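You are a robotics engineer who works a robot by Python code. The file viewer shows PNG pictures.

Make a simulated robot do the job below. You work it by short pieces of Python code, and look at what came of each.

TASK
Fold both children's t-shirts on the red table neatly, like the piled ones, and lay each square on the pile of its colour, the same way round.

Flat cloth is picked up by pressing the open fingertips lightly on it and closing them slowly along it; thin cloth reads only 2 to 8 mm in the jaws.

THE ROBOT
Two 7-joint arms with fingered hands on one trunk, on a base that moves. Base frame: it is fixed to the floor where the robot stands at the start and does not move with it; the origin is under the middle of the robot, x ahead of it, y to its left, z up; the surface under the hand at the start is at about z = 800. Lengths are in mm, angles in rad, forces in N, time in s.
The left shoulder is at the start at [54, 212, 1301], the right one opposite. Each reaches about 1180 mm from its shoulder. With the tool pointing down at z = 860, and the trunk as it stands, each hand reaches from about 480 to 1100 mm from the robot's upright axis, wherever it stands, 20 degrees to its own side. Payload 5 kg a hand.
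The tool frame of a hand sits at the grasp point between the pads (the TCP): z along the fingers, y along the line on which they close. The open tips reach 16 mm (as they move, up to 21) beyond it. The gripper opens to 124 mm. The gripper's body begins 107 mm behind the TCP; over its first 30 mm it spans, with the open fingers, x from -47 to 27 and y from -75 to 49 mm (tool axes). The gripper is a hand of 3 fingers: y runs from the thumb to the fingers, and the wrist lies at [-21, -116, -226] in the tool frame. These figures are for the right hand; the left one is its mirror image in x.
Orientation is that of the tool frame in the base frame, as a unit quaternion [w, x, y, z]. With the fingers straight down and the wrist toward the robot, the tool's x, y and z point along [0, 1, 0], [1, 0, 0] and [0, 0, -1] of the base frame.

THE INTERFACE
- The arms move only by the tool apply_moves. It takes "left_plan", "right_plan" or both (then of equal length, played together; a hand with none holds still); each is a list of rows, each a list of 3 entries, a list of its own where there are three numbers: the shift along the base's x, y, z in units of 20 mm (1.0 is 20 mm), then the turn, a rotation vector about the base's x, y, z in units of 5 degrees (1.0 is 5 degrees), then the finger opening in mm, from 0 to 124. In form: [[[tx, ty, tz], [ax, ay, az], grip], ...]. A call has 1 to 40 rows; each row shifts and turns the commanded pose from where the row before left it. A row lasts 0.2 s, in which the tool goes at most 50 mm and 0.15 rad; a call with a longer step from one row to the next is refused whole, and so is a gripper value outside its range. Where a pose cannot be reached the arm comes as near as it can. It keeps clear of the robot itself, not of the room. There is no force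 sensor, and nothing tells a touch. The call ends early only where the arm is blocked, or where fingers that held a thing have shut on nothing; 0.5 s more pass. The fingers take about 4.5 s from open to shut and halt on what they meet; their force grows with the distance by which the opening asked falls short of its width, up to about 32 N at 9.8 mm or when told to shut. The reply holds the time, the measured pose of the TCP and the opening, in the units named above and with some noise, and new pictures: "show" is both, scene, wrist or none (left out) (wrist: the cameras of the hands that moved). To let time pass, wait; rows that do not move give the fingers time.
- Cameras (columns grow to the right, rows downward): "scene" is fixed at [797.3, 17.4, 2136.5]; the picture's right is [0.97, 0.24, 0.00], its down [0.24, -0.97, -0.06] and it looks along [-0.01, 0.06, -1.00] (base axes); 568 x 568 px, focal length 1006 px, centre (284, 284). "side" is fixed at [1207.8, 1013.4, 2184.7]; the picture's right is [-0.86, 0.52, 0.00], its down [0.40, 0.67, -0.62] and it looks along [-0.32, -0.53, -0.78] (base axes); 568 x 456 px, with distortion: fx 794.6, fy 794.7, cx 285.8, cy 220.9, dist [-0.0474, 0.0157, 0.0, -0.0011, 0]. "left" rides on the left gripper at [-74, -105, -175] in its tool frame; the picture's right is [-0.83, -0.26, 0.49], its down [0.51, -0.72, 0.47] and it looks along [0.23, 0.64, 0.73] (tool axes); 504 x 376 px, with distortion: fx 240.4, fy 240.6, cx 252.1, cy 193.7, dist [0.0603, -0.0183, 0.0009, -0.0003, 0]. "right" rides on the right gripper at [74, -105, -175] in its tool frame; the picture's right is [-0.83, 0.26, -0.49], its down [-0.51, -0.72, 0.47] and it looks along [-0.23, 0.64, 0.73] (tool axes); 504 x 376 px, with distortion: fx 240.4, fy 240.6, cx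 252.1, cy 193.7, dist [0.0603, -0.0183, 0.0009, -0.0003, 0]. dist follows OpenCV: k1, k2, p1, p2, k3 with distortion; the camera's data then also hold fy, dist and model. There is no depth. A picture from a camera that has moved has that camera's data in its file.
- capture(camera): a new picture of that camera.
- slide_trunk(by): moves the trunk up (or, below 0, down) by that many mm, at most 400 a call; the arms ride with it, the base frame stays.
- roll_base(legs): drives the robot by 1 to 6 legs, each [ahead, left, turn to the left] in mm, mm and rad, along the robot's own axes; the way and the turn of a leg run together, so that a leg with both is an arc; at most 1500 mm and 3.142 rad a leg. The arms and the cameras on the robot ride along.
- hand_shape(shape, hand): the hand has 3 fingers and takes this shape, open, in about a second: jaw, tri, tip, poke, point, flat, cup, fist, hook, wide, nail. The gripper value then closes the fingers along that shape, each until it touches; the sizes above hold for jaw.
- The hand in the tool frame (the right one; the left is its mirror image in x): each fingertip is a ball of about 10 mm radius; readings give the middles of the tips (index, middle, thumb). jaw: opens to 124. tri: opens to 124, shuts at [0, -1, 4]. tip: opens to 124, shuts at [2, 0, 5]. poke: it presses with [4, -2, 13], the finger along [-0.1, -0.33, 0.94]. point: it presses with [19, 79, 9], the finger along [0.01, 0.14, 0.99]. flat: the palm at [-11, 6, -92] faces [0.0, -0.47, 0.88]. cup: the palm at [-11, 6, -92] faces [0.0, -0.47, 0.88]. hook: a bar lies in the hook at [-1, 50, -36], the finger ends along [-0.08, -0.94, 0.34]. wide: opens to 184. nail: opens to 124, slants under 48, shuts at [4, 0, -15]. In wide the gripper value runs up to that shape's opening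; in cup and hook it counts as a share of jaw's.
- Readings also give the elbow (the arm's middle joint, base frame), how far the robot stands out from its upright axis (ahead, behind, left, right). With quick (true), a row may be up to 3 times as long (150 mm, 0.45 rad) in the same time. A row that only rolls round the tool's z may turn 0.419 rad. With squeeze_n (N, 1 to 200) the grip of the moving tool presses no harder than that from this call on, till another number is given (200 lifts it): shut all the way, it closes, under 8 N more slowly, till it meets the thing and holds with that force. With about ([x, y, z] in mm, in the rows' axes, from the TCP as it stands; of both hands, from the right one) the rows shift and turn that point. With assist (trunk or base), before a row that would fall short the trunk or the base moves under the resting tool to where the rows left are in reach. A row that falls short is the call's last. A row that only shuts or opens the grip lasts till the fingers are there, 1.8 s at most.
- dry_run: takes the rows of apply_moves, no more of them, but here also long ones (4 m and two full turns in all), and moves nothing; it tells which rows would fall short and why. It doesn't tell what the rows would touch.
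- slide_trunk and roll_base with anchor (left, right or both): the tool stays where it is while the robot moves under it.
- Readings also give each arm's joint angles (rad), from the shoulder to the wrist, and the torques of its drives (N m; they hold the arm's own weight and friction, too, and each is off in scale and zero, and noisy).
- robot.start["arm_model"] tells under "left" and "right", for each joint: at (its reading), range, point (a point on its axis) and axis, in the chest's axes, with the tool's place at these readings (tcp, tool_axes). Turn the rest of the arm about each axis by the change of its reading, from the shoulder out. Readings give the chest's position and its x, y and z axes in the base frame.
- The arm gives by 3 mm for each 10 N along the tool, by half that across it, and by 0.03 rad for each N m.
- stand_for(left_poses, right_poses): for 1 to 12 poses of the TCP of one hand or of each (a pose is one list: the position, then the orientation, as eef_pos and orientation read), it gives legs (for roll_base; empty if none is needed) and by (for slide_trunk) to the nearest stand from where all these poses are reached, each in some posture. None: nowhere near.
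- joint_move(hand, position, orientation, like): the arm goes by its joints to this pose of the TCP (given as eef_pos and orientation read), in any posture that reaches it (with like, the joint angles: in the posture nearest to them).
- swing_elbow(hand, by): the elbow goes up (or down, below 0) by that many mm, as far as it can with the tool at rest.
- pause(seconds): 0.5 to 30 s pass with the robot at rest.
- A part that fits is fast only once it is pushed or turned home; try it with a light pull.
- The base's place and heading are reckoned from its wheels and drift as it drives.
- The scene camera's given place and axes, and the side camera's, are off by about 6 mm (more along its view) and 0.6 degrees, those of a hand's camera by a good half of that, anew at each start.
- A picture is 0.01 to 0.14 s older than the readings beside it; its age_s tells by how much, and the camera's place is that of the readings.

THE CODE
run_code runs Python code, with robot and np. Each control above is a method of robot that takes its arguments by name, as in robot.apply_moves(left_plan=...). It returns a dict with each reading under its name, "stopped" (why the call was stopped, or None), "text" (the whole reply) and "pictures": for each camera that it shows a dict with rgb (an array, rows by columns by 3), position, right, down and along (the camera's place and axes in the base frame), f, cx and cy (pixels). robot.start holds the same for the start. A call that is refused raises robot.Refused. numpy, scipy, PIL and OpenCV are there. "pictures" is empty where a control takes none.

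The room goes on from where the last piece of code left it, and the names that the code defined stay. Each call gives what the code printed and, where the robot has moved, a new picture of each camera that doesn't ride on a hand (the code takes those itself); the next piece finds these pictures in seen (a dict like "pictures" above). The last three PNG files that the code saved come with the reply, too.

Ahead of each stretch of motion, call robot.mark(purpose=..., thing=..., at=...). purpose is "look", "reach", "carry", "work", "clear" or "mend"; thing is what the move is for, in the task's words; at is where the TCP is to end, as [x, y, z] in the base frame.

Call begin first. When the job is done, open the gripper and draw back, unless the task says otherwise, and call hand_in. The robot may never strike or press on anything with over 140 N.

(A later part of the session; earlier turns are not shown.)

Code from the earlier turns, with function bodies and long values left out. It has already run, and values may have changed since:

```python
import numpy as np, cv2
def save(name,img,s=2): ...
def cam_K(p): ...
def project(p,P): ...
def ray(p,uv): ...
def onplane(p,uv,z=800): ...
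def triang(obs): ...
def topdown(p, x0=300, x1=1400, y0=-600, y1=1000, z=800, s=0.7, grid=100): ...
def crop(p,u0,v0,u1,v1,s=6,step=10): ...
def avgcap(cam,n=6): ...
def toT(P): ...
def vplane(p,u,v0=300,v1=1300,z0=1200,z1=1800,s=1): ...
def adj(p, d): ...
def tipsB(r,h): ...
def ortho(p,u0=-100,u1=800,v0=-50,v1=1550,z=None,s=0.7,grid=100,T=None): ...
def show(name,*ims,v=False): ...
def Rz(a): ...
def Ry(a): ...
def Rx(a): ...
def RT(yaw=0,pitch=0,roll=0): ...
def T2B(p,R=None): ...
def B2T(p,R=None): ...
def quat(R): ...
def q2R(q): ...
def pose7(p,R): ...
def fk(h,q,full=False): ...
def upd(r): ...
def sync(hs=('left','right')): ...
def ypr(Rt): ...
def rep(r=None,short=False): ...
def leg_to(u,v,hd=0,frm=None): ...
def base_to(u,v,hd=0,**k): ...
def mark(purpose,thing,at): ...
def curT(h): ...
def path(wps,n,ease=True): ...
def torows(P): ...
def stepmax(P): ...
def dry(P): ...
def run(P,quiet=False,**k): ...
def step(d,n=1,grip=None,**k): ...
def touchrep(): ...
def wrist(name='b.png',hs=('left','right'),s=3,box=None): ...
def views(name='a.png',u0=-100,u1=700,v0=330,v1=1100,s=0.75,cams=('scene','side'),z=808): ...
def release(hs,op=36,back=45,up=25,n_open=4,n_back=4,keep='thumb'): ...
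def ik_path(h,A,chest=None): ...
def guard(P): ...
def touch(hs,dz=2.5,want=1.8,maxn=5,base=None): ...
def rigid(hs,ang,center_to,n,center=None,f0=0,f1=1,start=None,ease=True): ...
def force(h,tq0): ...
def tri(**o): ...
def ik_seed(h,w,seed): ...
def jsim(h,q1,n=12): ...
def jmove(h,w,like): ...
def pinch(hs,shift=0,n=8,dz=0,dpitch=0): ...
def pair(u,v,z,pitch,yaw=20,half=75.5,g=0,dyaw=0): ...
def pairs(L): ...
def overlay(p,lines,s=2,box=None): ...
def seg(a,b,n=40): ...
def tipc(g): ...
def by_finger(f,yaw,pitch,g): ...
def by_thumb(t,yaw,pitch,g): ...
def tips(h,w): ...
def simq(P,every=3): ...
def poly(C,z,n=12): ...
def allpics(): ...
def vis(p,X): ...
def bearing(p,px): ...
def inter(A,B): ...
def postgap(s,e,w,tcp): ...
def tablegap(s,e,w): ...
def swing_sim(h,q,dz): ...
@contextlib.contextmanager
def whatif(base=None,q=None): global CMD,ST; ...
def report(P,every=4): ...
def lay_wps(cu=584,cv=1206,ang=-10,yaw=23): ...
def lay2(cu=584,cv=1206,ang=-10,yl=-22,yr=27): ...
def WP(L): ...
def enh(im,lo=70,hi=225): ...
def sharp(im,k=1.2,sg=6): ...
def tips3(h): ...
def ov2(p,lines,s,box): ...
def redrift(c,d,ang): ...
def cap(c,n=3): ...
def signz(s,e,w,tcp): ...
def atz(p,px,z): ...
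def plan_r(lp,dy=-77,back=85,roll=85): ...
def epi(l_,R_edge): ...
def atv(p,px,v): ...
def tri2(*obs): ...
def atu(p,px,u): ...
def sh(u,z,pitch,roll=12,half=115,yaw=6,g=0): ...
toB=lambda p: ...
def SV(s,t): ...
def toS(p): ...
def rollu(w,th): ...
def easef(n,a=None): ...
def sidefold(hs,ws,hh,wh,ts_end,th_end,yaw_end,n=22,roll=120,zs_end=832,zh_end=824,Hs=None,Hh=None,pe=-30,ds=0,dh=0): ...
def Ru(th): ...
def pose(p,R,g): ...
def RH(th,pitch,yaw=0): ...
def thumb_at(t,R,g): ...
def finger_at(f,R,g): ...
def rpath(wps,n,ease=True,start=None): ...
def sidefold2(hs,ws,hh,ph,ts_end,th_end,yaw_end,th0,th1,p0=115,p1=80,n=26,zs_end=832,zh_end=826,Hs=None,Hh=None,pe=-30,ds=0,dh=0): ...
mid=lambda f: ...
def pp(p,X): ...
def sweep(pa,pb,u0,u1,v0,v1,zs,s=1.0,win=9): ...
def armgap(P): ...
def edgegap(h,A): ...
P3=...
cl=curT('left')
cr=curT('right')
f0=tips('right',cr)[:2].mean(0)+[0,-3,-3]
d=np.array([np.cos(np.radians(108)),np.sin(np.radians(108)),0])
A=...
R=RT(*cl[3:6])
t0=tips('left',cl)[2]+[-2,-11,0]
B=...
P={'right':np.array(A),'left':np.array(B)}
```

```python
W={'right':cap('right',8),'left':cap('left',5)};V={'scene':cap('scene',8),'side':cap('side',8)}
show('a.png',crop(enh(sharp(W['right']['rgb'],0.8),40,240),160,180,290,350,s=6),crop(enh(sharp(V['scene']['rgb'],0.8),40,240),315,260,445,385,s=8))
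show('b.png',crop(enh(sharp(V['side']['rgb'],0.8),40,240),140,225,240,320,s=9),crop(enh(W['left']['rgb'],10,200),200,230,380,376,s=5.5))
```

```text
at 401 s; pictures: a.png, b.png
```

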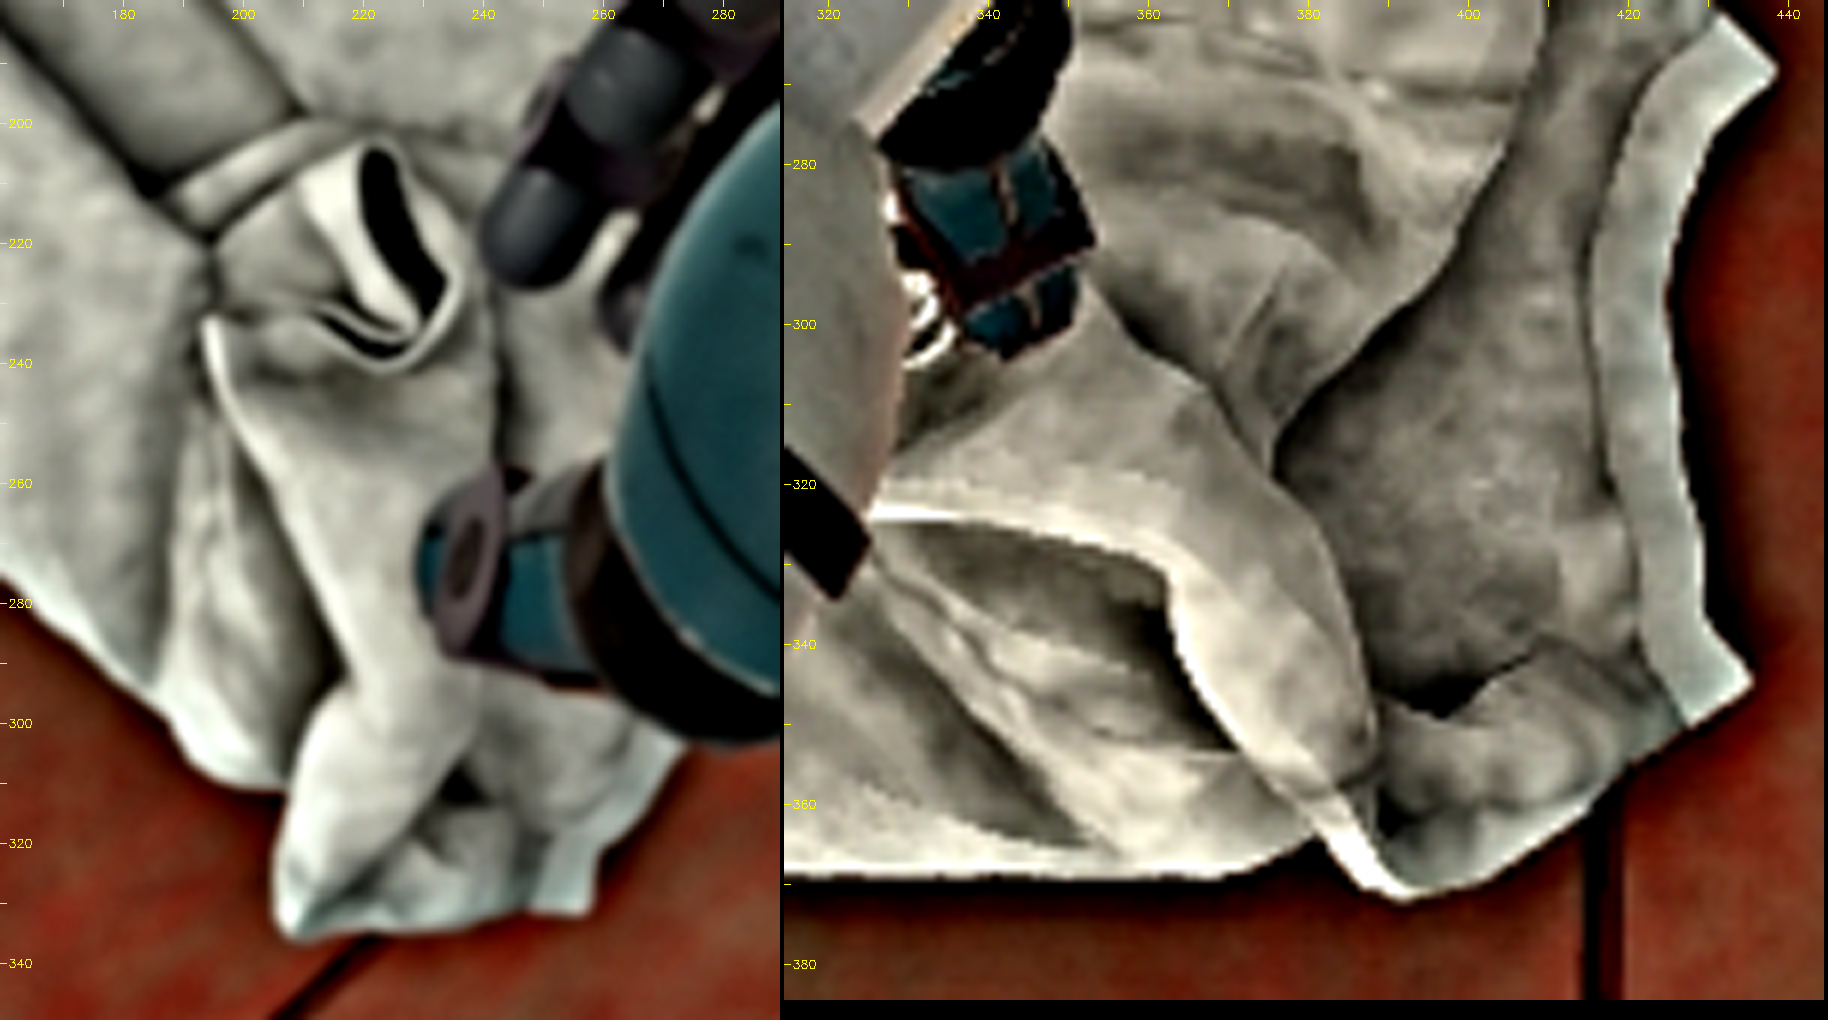

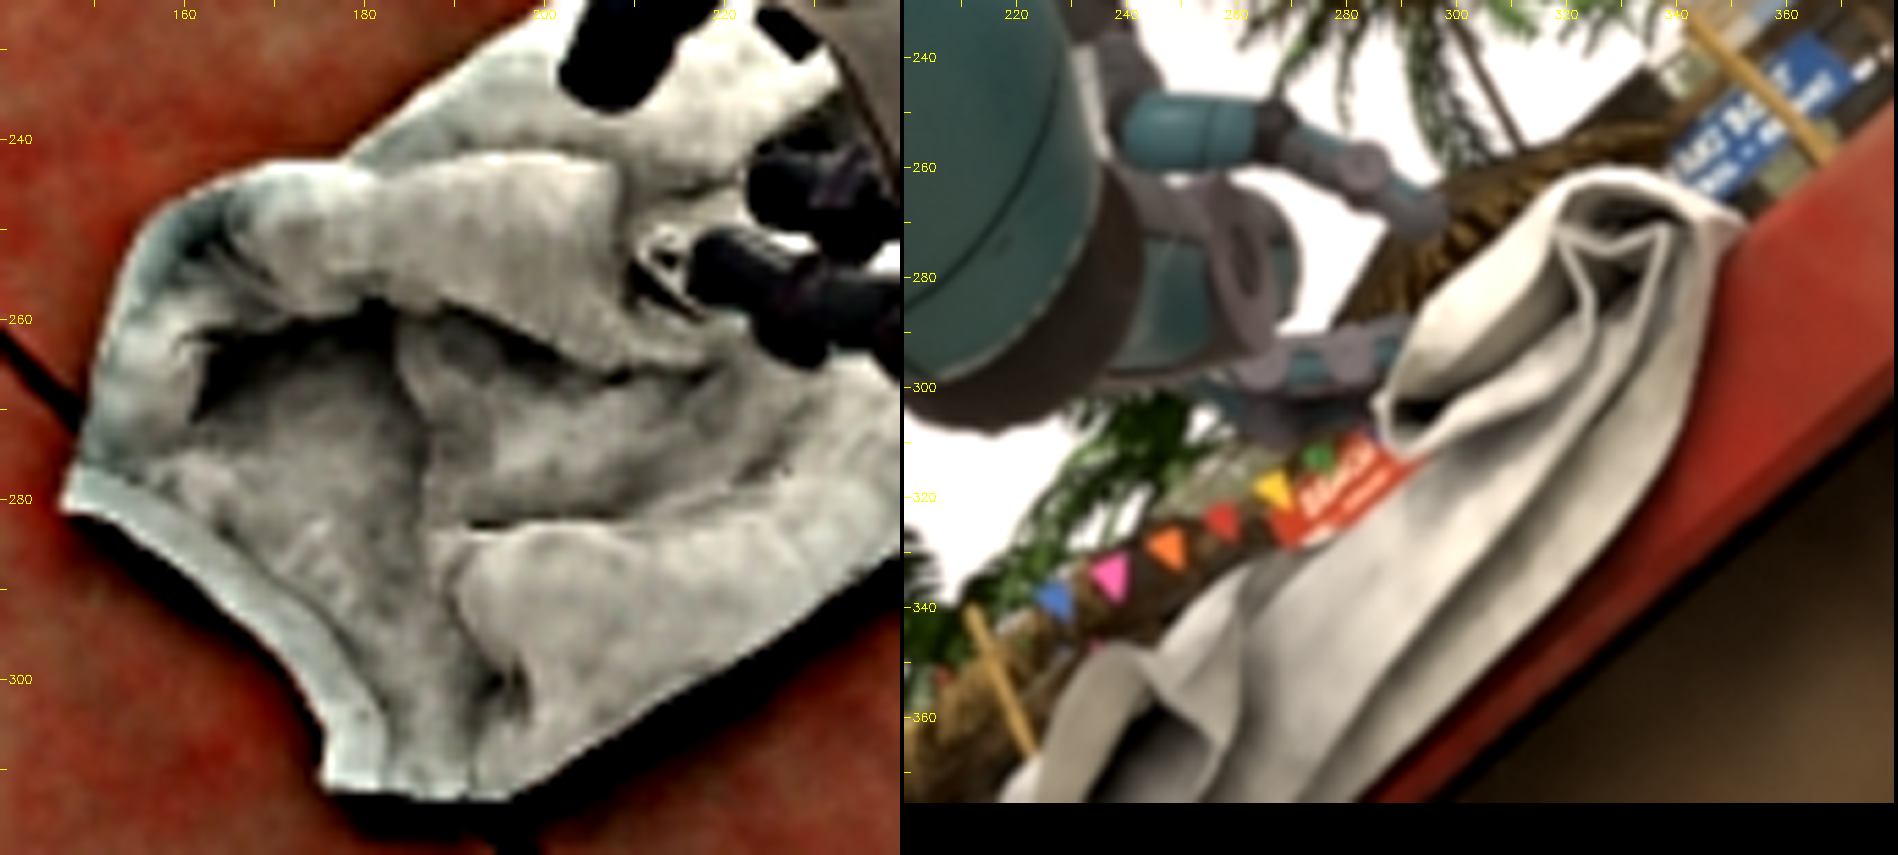

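```python
print('corner',tri(right=(194.5,233),side=(208,243)))
print('kink',tri(right=(219,293),scene=(362,331),side=(181,245)),tri(right=(219,293),scene=(362,331)))
print('shoulder',tri(right=(208,335),scene=(391,372)),tri(scene=(391,372),side=(158,247)))
print('hem S',tri(right=(224,240),side=(210.5,254)),tri(right=(224,240),scene=(331,305),side=(210.5,254)))
print('hem low',tri(right=(222,204),side=(226,262)))
print('tips',tri(right=(258,331),scene=(435.5,345),side=(146.5,281)),tri(scene=(438.5,268),side=(175.5,312)))
Z,Cf=sweep(V['scene'],W['right'],200,430,380,640,np.arange(800,870,1.5),win=6)
print('     ',*['%4d'%v for v in range(520,409,-10)])
for u in range(380,219,-10):
    print('%4d '%u,*[('%4d'%(Z[min(430-u,229),640-v]-802) if Cf[min(430-u,229),640-v]>0.55 else '   .') for v in range(520,409,-10)])
show('a.png',*[enh(sharp(ortho(p,190,420,400,620,z=z,s=2.9,grid=50),0.8,14),40,240) for p,z in ((V['scene'],835),(V['side'],835),(W['right'],835))])
```

```text
corner (array([241. , 481.2, 815.3]), array([6.6, 6.6]))
kink (array([301.2, 471.4, 856.1]), array([3.8, 5.5, 6.8])) (array([298.2, 474.4, 858.1]), array([3.1, 3.1]))
shoulder (array([338.8, 423.8, 835. ]), array([1.9, 1.9])) (array([338.6, 425.9, 841.8]), array([1., 1.]))
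hem S (array([264.1, 509. , 828.3]), array([0.1, 0.1])) (array([263.2, 509.4, 828.7]), array([0.7, 1.9, 1.2]))
hem low (array([237.9, 530.6, 794.8]), array([3.5, 3.5]))
tips (array([398.9, 459.7, 810.8]), array([1.7, 2.2, 0.8])) (array([402.9, 562.2, 814.1]), array([0.5, 0.5]))
       520  510  500  490  480  470  460  450  440  430  420  410
 380     .    .    .    .   65    .    .   14   16   17    .    .
 370     .    .    .    .   28    .    .   16   17   19    .    .
 360     .    .    .    .    .    .   16    .   20   22   22    .
 350     .    .    .    .    .    .   16    .    .    .    .    .
 340     .    .    .    .    .    .    .    .    .    .    .    .
 330     .    .    .   -2    .   35   35    .    .    .    .    .
 320     .    .    .    .    .   32   26    .    .   14   16    .
 310    -2    .    .    .    .   38   28    .   16   19   19   20
 300     .    .    .    .    .    .    .    .   19   19   20   20
 290     .    .    .    .    .    .    .   47    .   16   17   17
 280     .    .    .   67   67    .    .    .    .   19   19   17
 270     .    .   44   67   67   62    .    .   20   19   19   19
 260     .    .    .   46    .    .    .    .   20   19   19   19
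 250     .    .    .    .    .    .    .    .   20   19   19   19
 240     .    .    .    .    .    .    .    .   20   20   20   20
 230     .    .    .    .    .    .    .    .   20   20   20   19
 220     .    .    .   40    .    .    .    .    .   19   19   17
at 401 s; pictures: a.png
```

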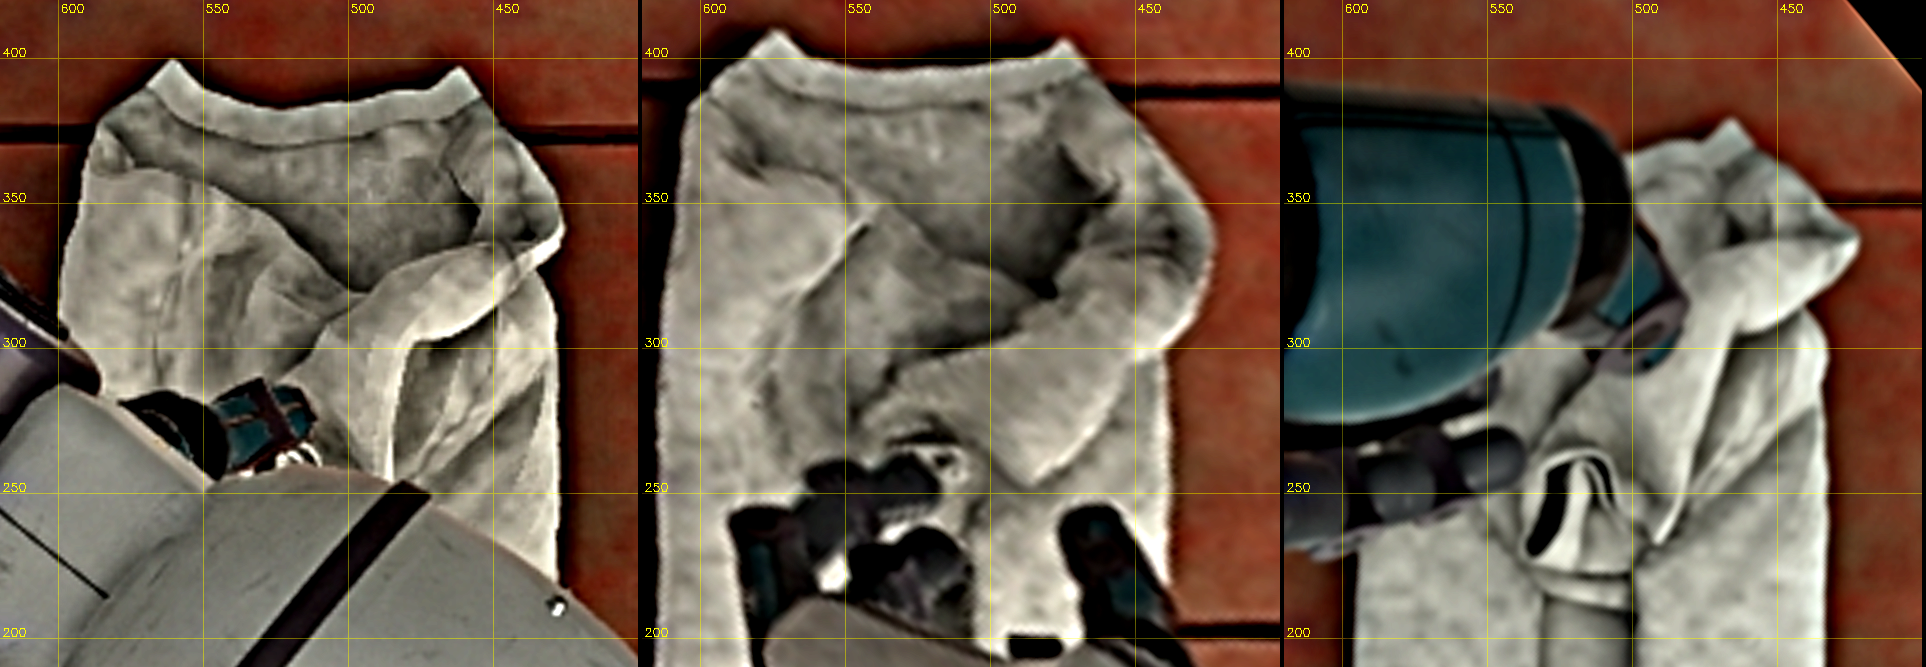

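```python
Rg=[272,484,854,82,-5,0,34]
mark('mend','right sleeve of the white t-shirt',Rg[:3])
P=rpath({'right':[[268,496,893,92,-16,0,34],[272,484,872,83,-6,0,34],Rg]},10);print(stepmax(P),tips('right',Rg))
if guard(P):
    run(P)
    W=wrist('b.png',hs=('right',),box=(120,150,330,376),s=4);V=views('a.png',150,430,380,660,s=2.8,z=835)
```

```text
(np.float64(14.390351298220907), np.float64(0.10978489006637931)) [[267.3 511.4 847.2]
 [291.5 508.  846.7]
 [268.1 456.1 852.9]]
 guard right top under sign 1242 elbow end [ -99.  156. 1077.] min elbow z 1077 ik err 0
left [-72.4 469.5 857.4] ypr [-60.8  73.   62.4] err [ 1.6 -0.2 -0.8] open 35.4 elbow [-491.  907.  865.] q [ 0.35  0.5  -1.13  1.92 -1.97 -1.15  1.65]
right [272.9 483.9 853.1] ypr [82.4 -5.2  0.2] err [ 0.9 -0.1 -0.9] open 33.1 elbow [ -97.  158. 1079.] q [ 1.4   0.32 -1.    1.11  1.37 -1.27 -0.88]
base [-557.2  496.4] -0.3 chest [-521.  496. 1308.] t 403.6
at 404 s; pictures: scene, side, b.png, a.png
```

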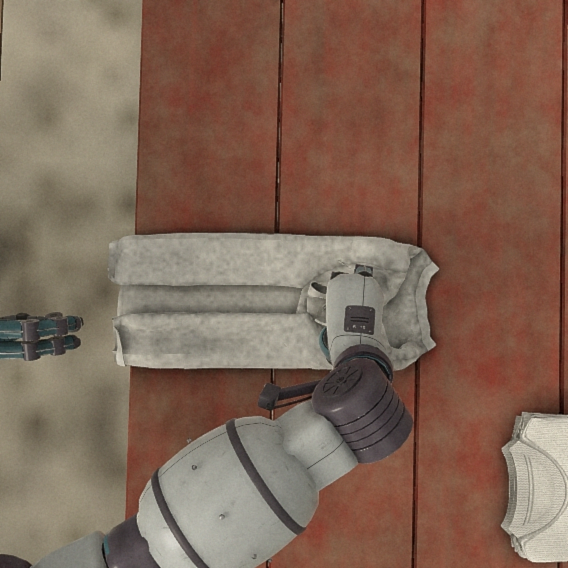

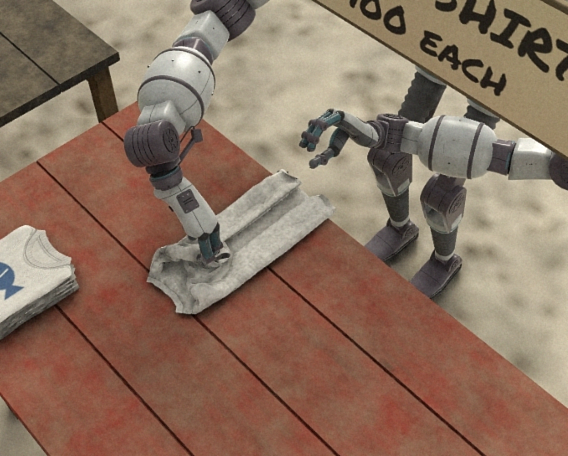

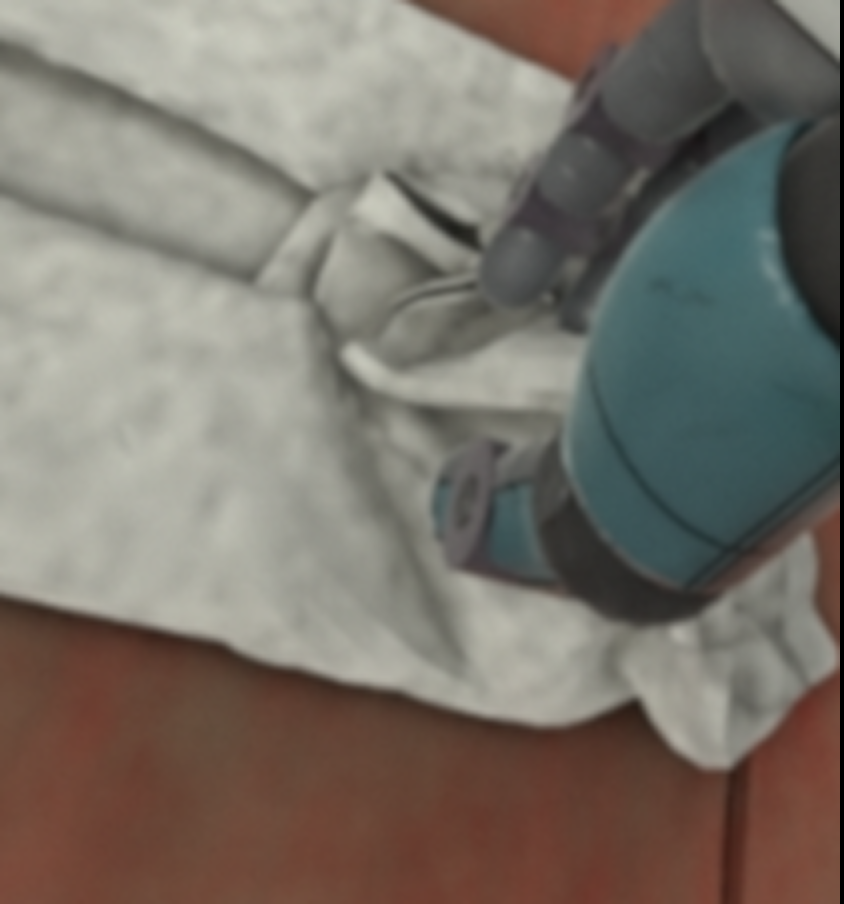

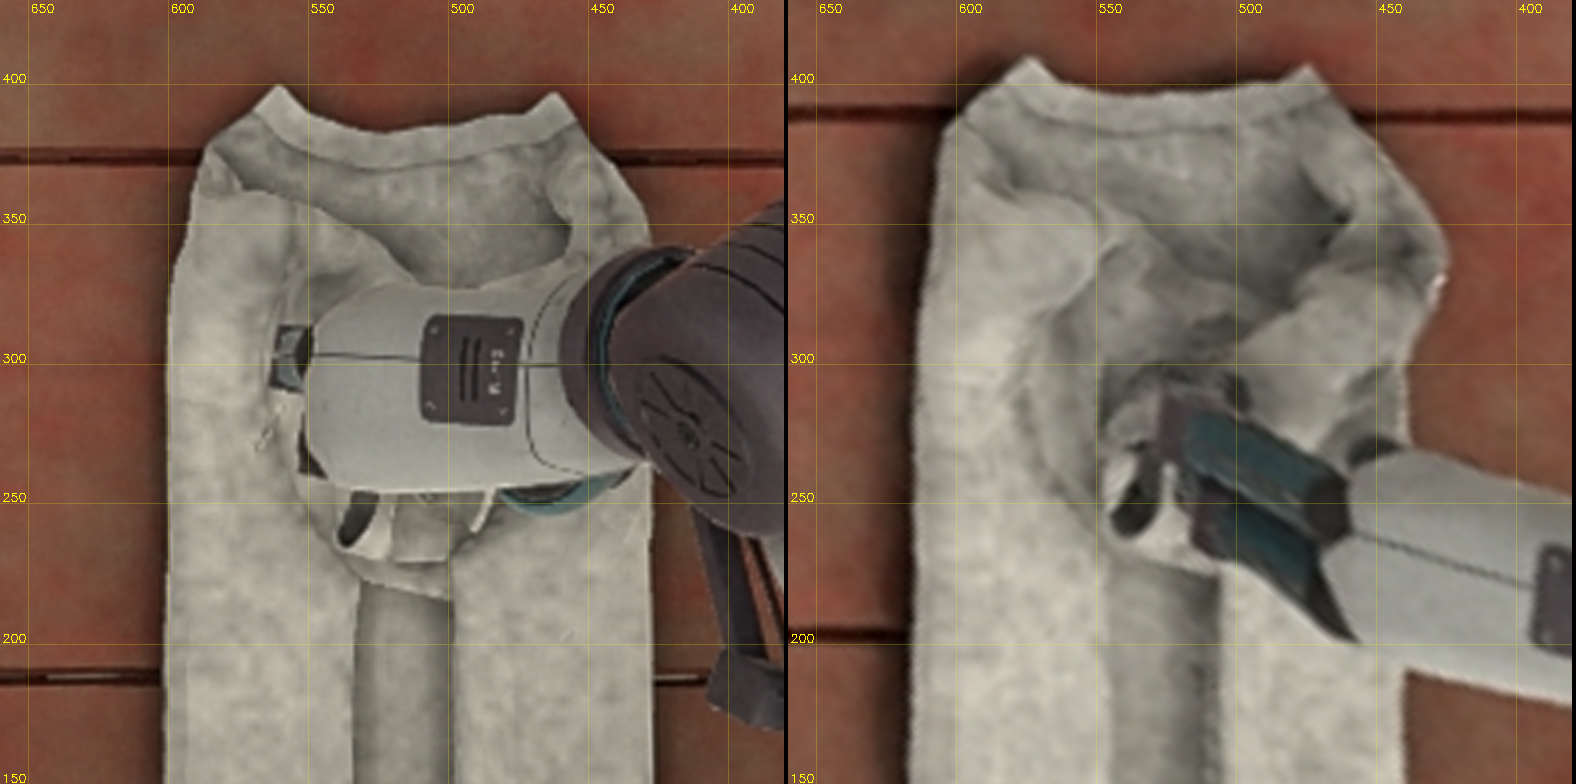

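```python
sc=pp(V['scene'],(240,490,835));print(tri(right=(206.7,238),scene=tuple(sc)))
for px in [(222,247),(240,249),(258,250)]:
    for v in (470,477,484): 
        o=B2T(W['right']['position']);d=B2T(W['right']['position']+ray(W['right'],px)[0])-o
        print(px,np.round(o+d*(v-o[1])/d[1]),end='  ')
    print()
print(np.round(tips3('right'),1))
```

```text
(array([240.5, 490.6, 812.6]), array([0.1, 0.1]))
(222, 247) [243. 470. 861.]  (222, 247) [249. 477. 842.]  (222, 247) [255. 484. 822.]  
(240, 249) [255. 470. 871.]  (240, 249) [262. 477. 853.]  (240, 249) [269. 484. 834.]  
(258, 250) [265. 470. 882.]  (258, 250) [273. 477. 865.]  (258, 250) [281. 484. 848.]  
[[268.6 510.9 845.5]
 [292.  507.1 846. ]
 [268.8 456.9 851.6]]
at 404 s; pictures: none, as the robot has not moved
```

```python
P=rpath({'right':[by_finger((291,500,842),82,3,30)]},4)
A=list(P['right'])+[by_finger((291,499,842),82,3,g) for g in (24,18,12,6,0,0,0)]
run({'right':np.array(A)},quiet=True);touchrep()
W=wrist('b.png',hs=('right',),box=(120,150,330,376),s=4);V=views('a.png',150,430,380,660,s=2.8,z=835)
```

```text
l cmd z 858.2 err [ 1.3 -0.3 -0.8] op 35.4 tips [[-8.1, 29.2, 5.0], [15.7, 27.9, 5.1], [0.3, -30.4, 3.7]] tq [ 7.1  2.8  5.2 17.  -1.8 -1.   0.2]
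r cmd z 846.3 err [ 1.  -0.1 -0.2] op 5.6 tips [[8.2, 10.8, 3.6], [-15.0, 8.2, 3.1], [0.5, -4.1, 0.4]] tq [51.4  3.6 14.6 15.5  1.   0.5  0. ]
at 409 s; pictures: scene, side, b.png, a.png
```

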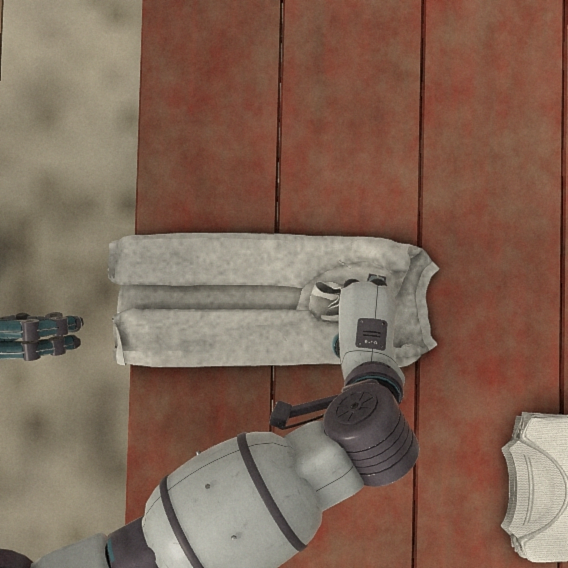

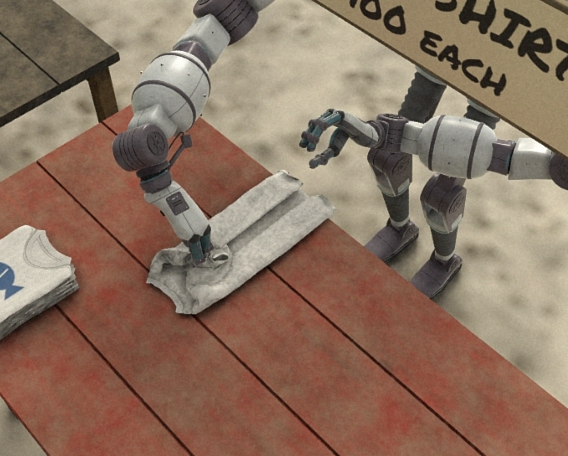

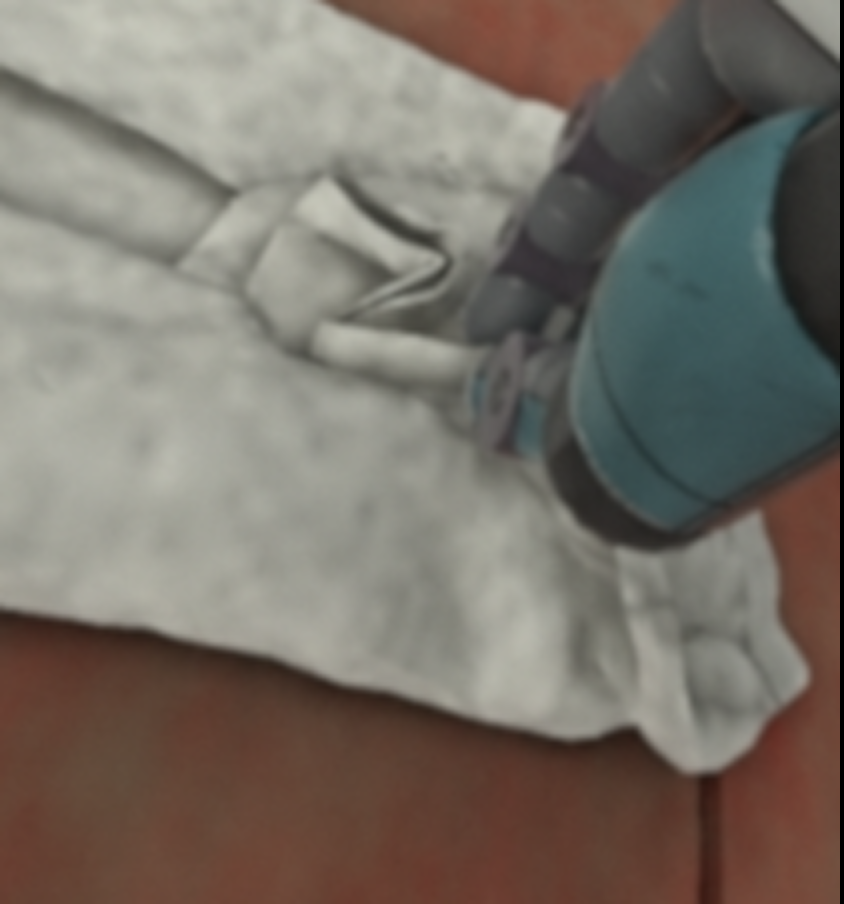

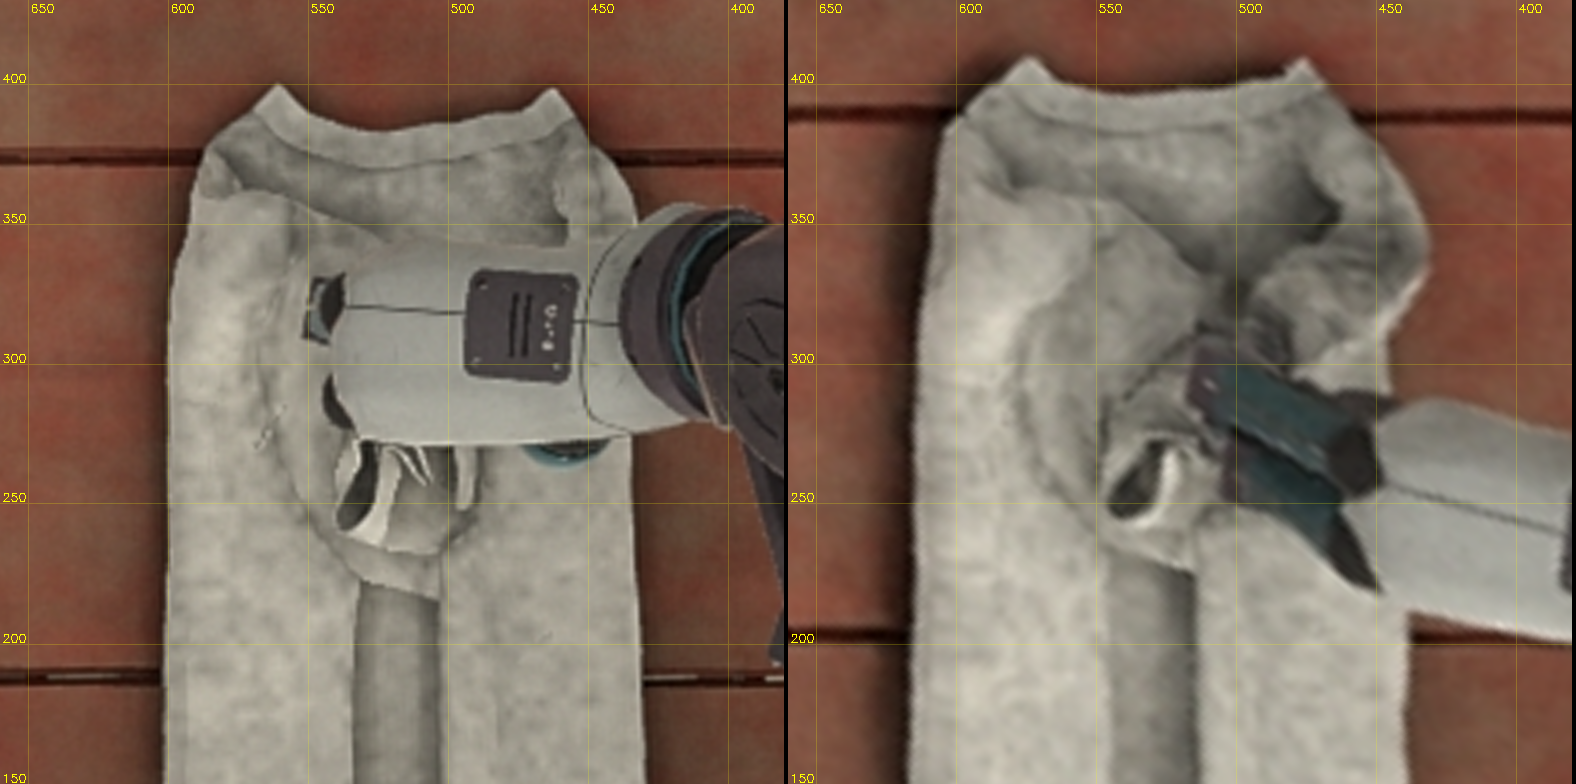

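```python
mark('mend','right sleeve of the white t-shirt',[312,528,846])
P=rpath({'right':[[298,494,857,74,-10,0,0],[308,506,860,62,-24,0,0]]},7)
if guard(P):
    run(P)
    W=wrist('b.png',hs=('right',),box=(120,150,330,376),s=4);V=views('a.png',150,430,380,660,s=2.8,z=820)
```

```text
guard right top under sign 1190 elbow end [ -55.  249. 1135.] min elbow z 1071 ik err 0
left [-72.7 469.4 857.4] ypr [-60.8  73.   62.4] err [ 1.2 -0.3 -0.8] open 35.4 elbow [-491.  906.  865.] q [ 0.35  0.5  -1.13  1.92 -1.98 -1.16  1.65]
right [309.1 506.1 860.3] ypr [ 62.2 -24.2   0.1] err [1.1 0.1 0.3] open 3.4 elbow [ -55.  252. 1134.] q [ 1.55  0.13 -1.15  0.84  1.15 -1.36 -0.47]
base [-557.3  496.3] -0.3 chest [-521.  496. 1308.] t 410.5
at 411 s; pictures: scene, side, b.png, a.png
```

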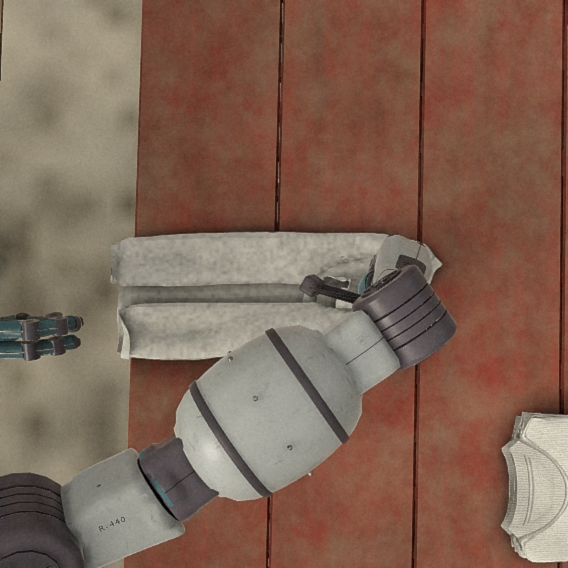

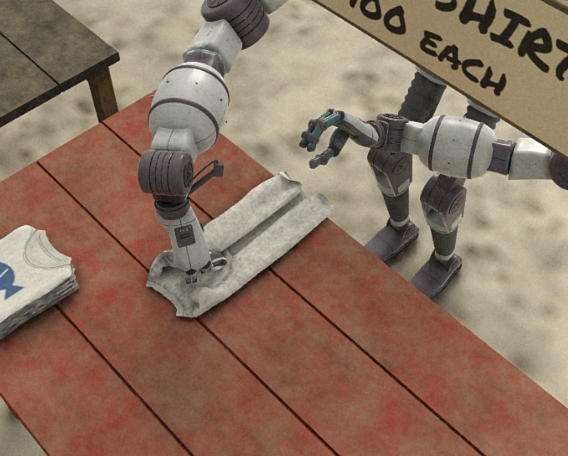

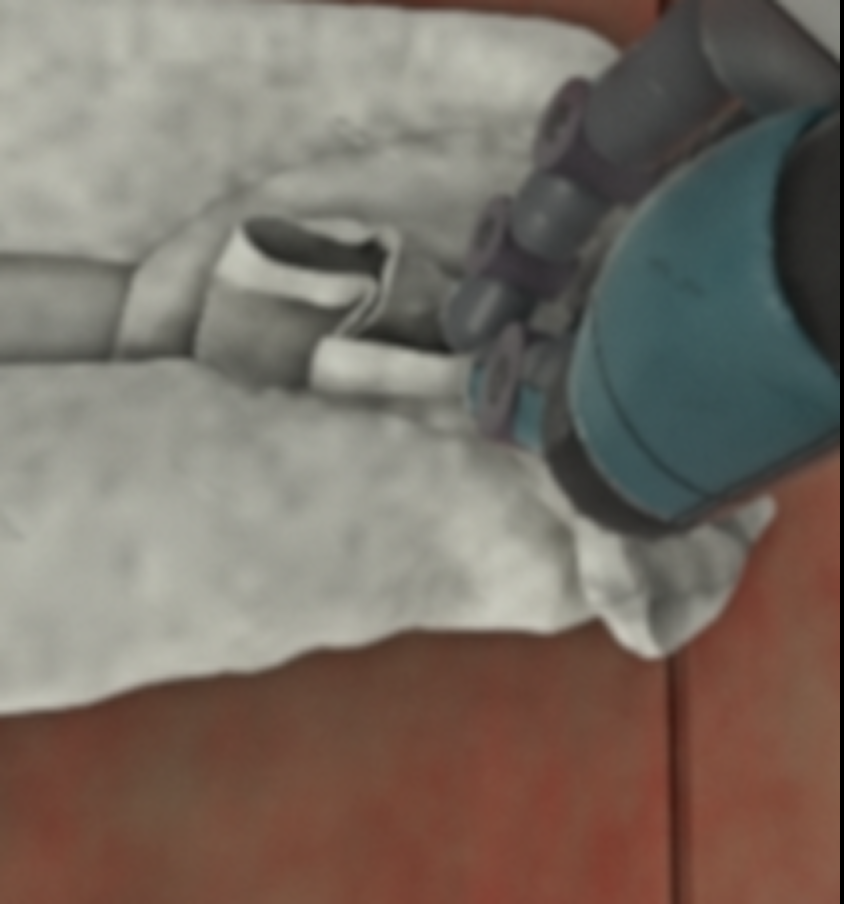

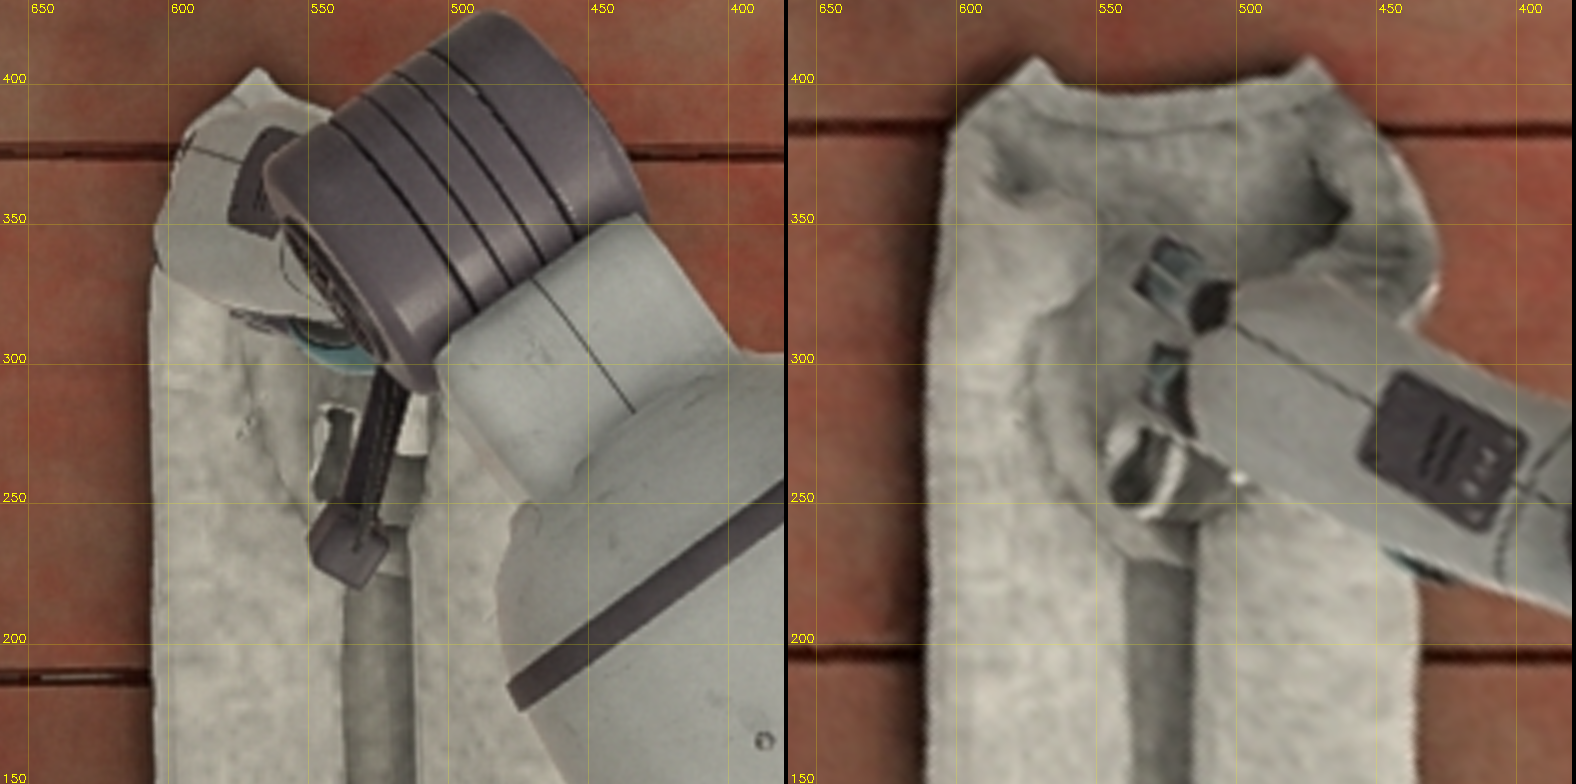

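```python
P=rpath({'right':[[298,488,855,74,-6,0,0],[289,477,848,82,3,0,0]]},7)
f0=tips('right',P['right'][-1])[:2].mean(0)
A=list(P['right'])+[by_finger(f0+[0,y,z],82,3,g) for g,y,z in ((7,1,0),(14,3,0),(20,6,1),(26,9,4),(28,11,9),(28,11,12))]
run({'right':np.array(A)});print(np.round(tips3('right'),1))
W=wrist('b.png',hs=('right',),box=(120,150,330,376),s=4);V=views('a.png',-50,430,380,660,s=2,z=820)
```

```text
left [-72.6 469.3 857.4] ypr [-61.2  73.   62.6] err [ 1.3 -0.4 -0.8] open 35.4 elbow [-491.  906.  865.] q [ 0.35  0.5  -1.13  1.92 -1.97 -1.16  1.65]
right [291.9 472.9 858.4] ypr [82.1  2.9 -0.1] err [ 1.1 -0.7 -0.9] open 27.7 elbow [-103.  152. 1073.] q [ 1.37  0.34 -0.93  1.05  1.48 -1.22 -1.  ]
base [-557.3  496.3] -0.3 chest [-521.  495. 1309.] t 416.2
[[287.  497.9 854.2]
 [310.5 494.9 854.5]
 [288.6 449.1 853.6]]
at 416 s; pictures: scene, side, b.png, a.png
```

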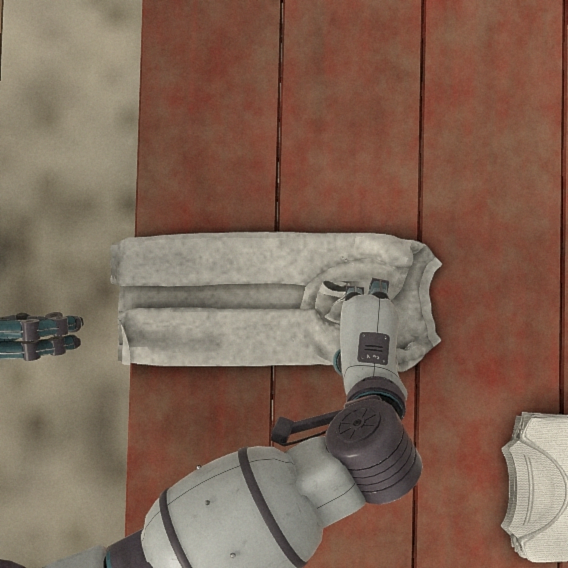

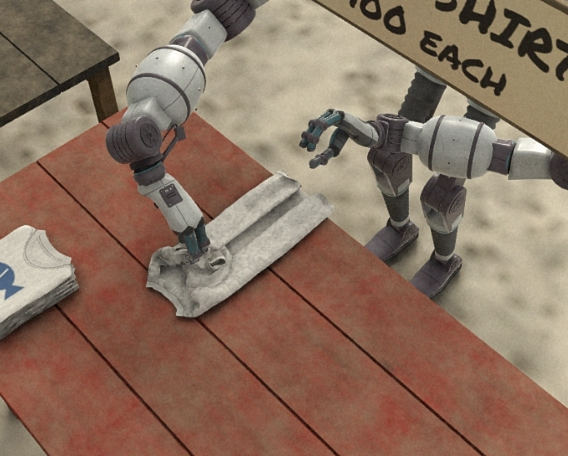

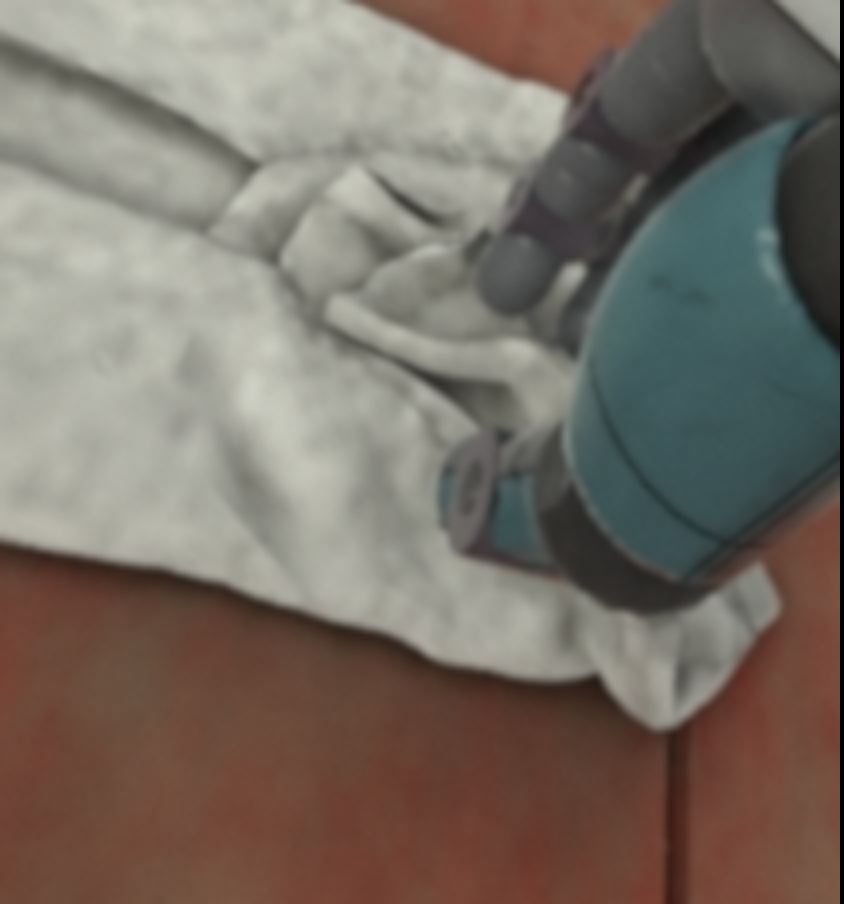

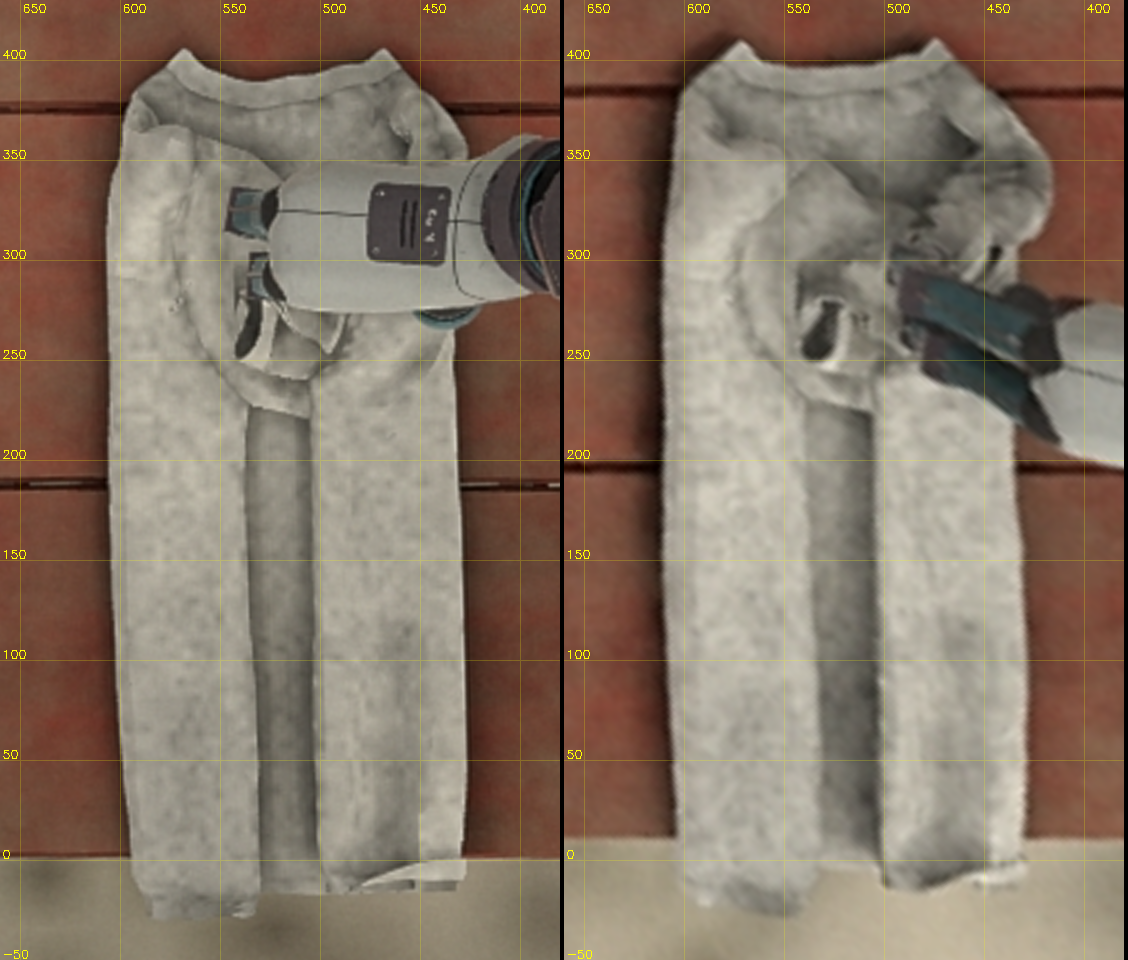

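```python
W['right']=cap('right',8);V['side']=cap('side',8)
o=B2T(W['right']['position'])
for px in [(202,226),(225,240),(246,238),(260,245)]:
    d=B2T(W['right']['position']+ray(W['right'],px)[0])-o
    print(px,[np.round(o+d*(z-o[2])/d[2]).tolist() for z in (825,840,855,865)])
print(tri(right=(202.5,226),scene=tuple(pp(V['scene'],(254,497,820)))))
show('a.png',crop(enh(sharp(W['right']['rgb'],0.8),40,240),170,180,300,345,s=6),crop(enh(sharp(V['side']['rgb'],0.8),20,240),145,225,235,300,s=11))
```

```text
(202, 226) [[251.0, 492.0, 825.0], [248.0, 484.0, 840.0], [244.0, 475.0, 855.0], [242.0, 469.0, 865.0]]
(225, 240) [[277.0, 487.0, 825.0], [272.0, 479.0, 840.0], [266.0, 470.0, 855.0], [263.0, 464.0, 865.0]]
(246, 238) [[300.0, 498.0, 825.0], [293.0, 489.0, 840.0], [286.0, 480.0, 855.0], [281.0, 474.0, 865.0]]
(260, 245) [[318.0, 497.0, 825.0], [309.0, 488.0, 840.0], [301.0, 478.0, 855.0], [295.0, 472.0, 865.0]]
(array([253.7, 497.2, 817.1]), array([0.4, 0.4]))
at 416 s; pictures: a.png
```

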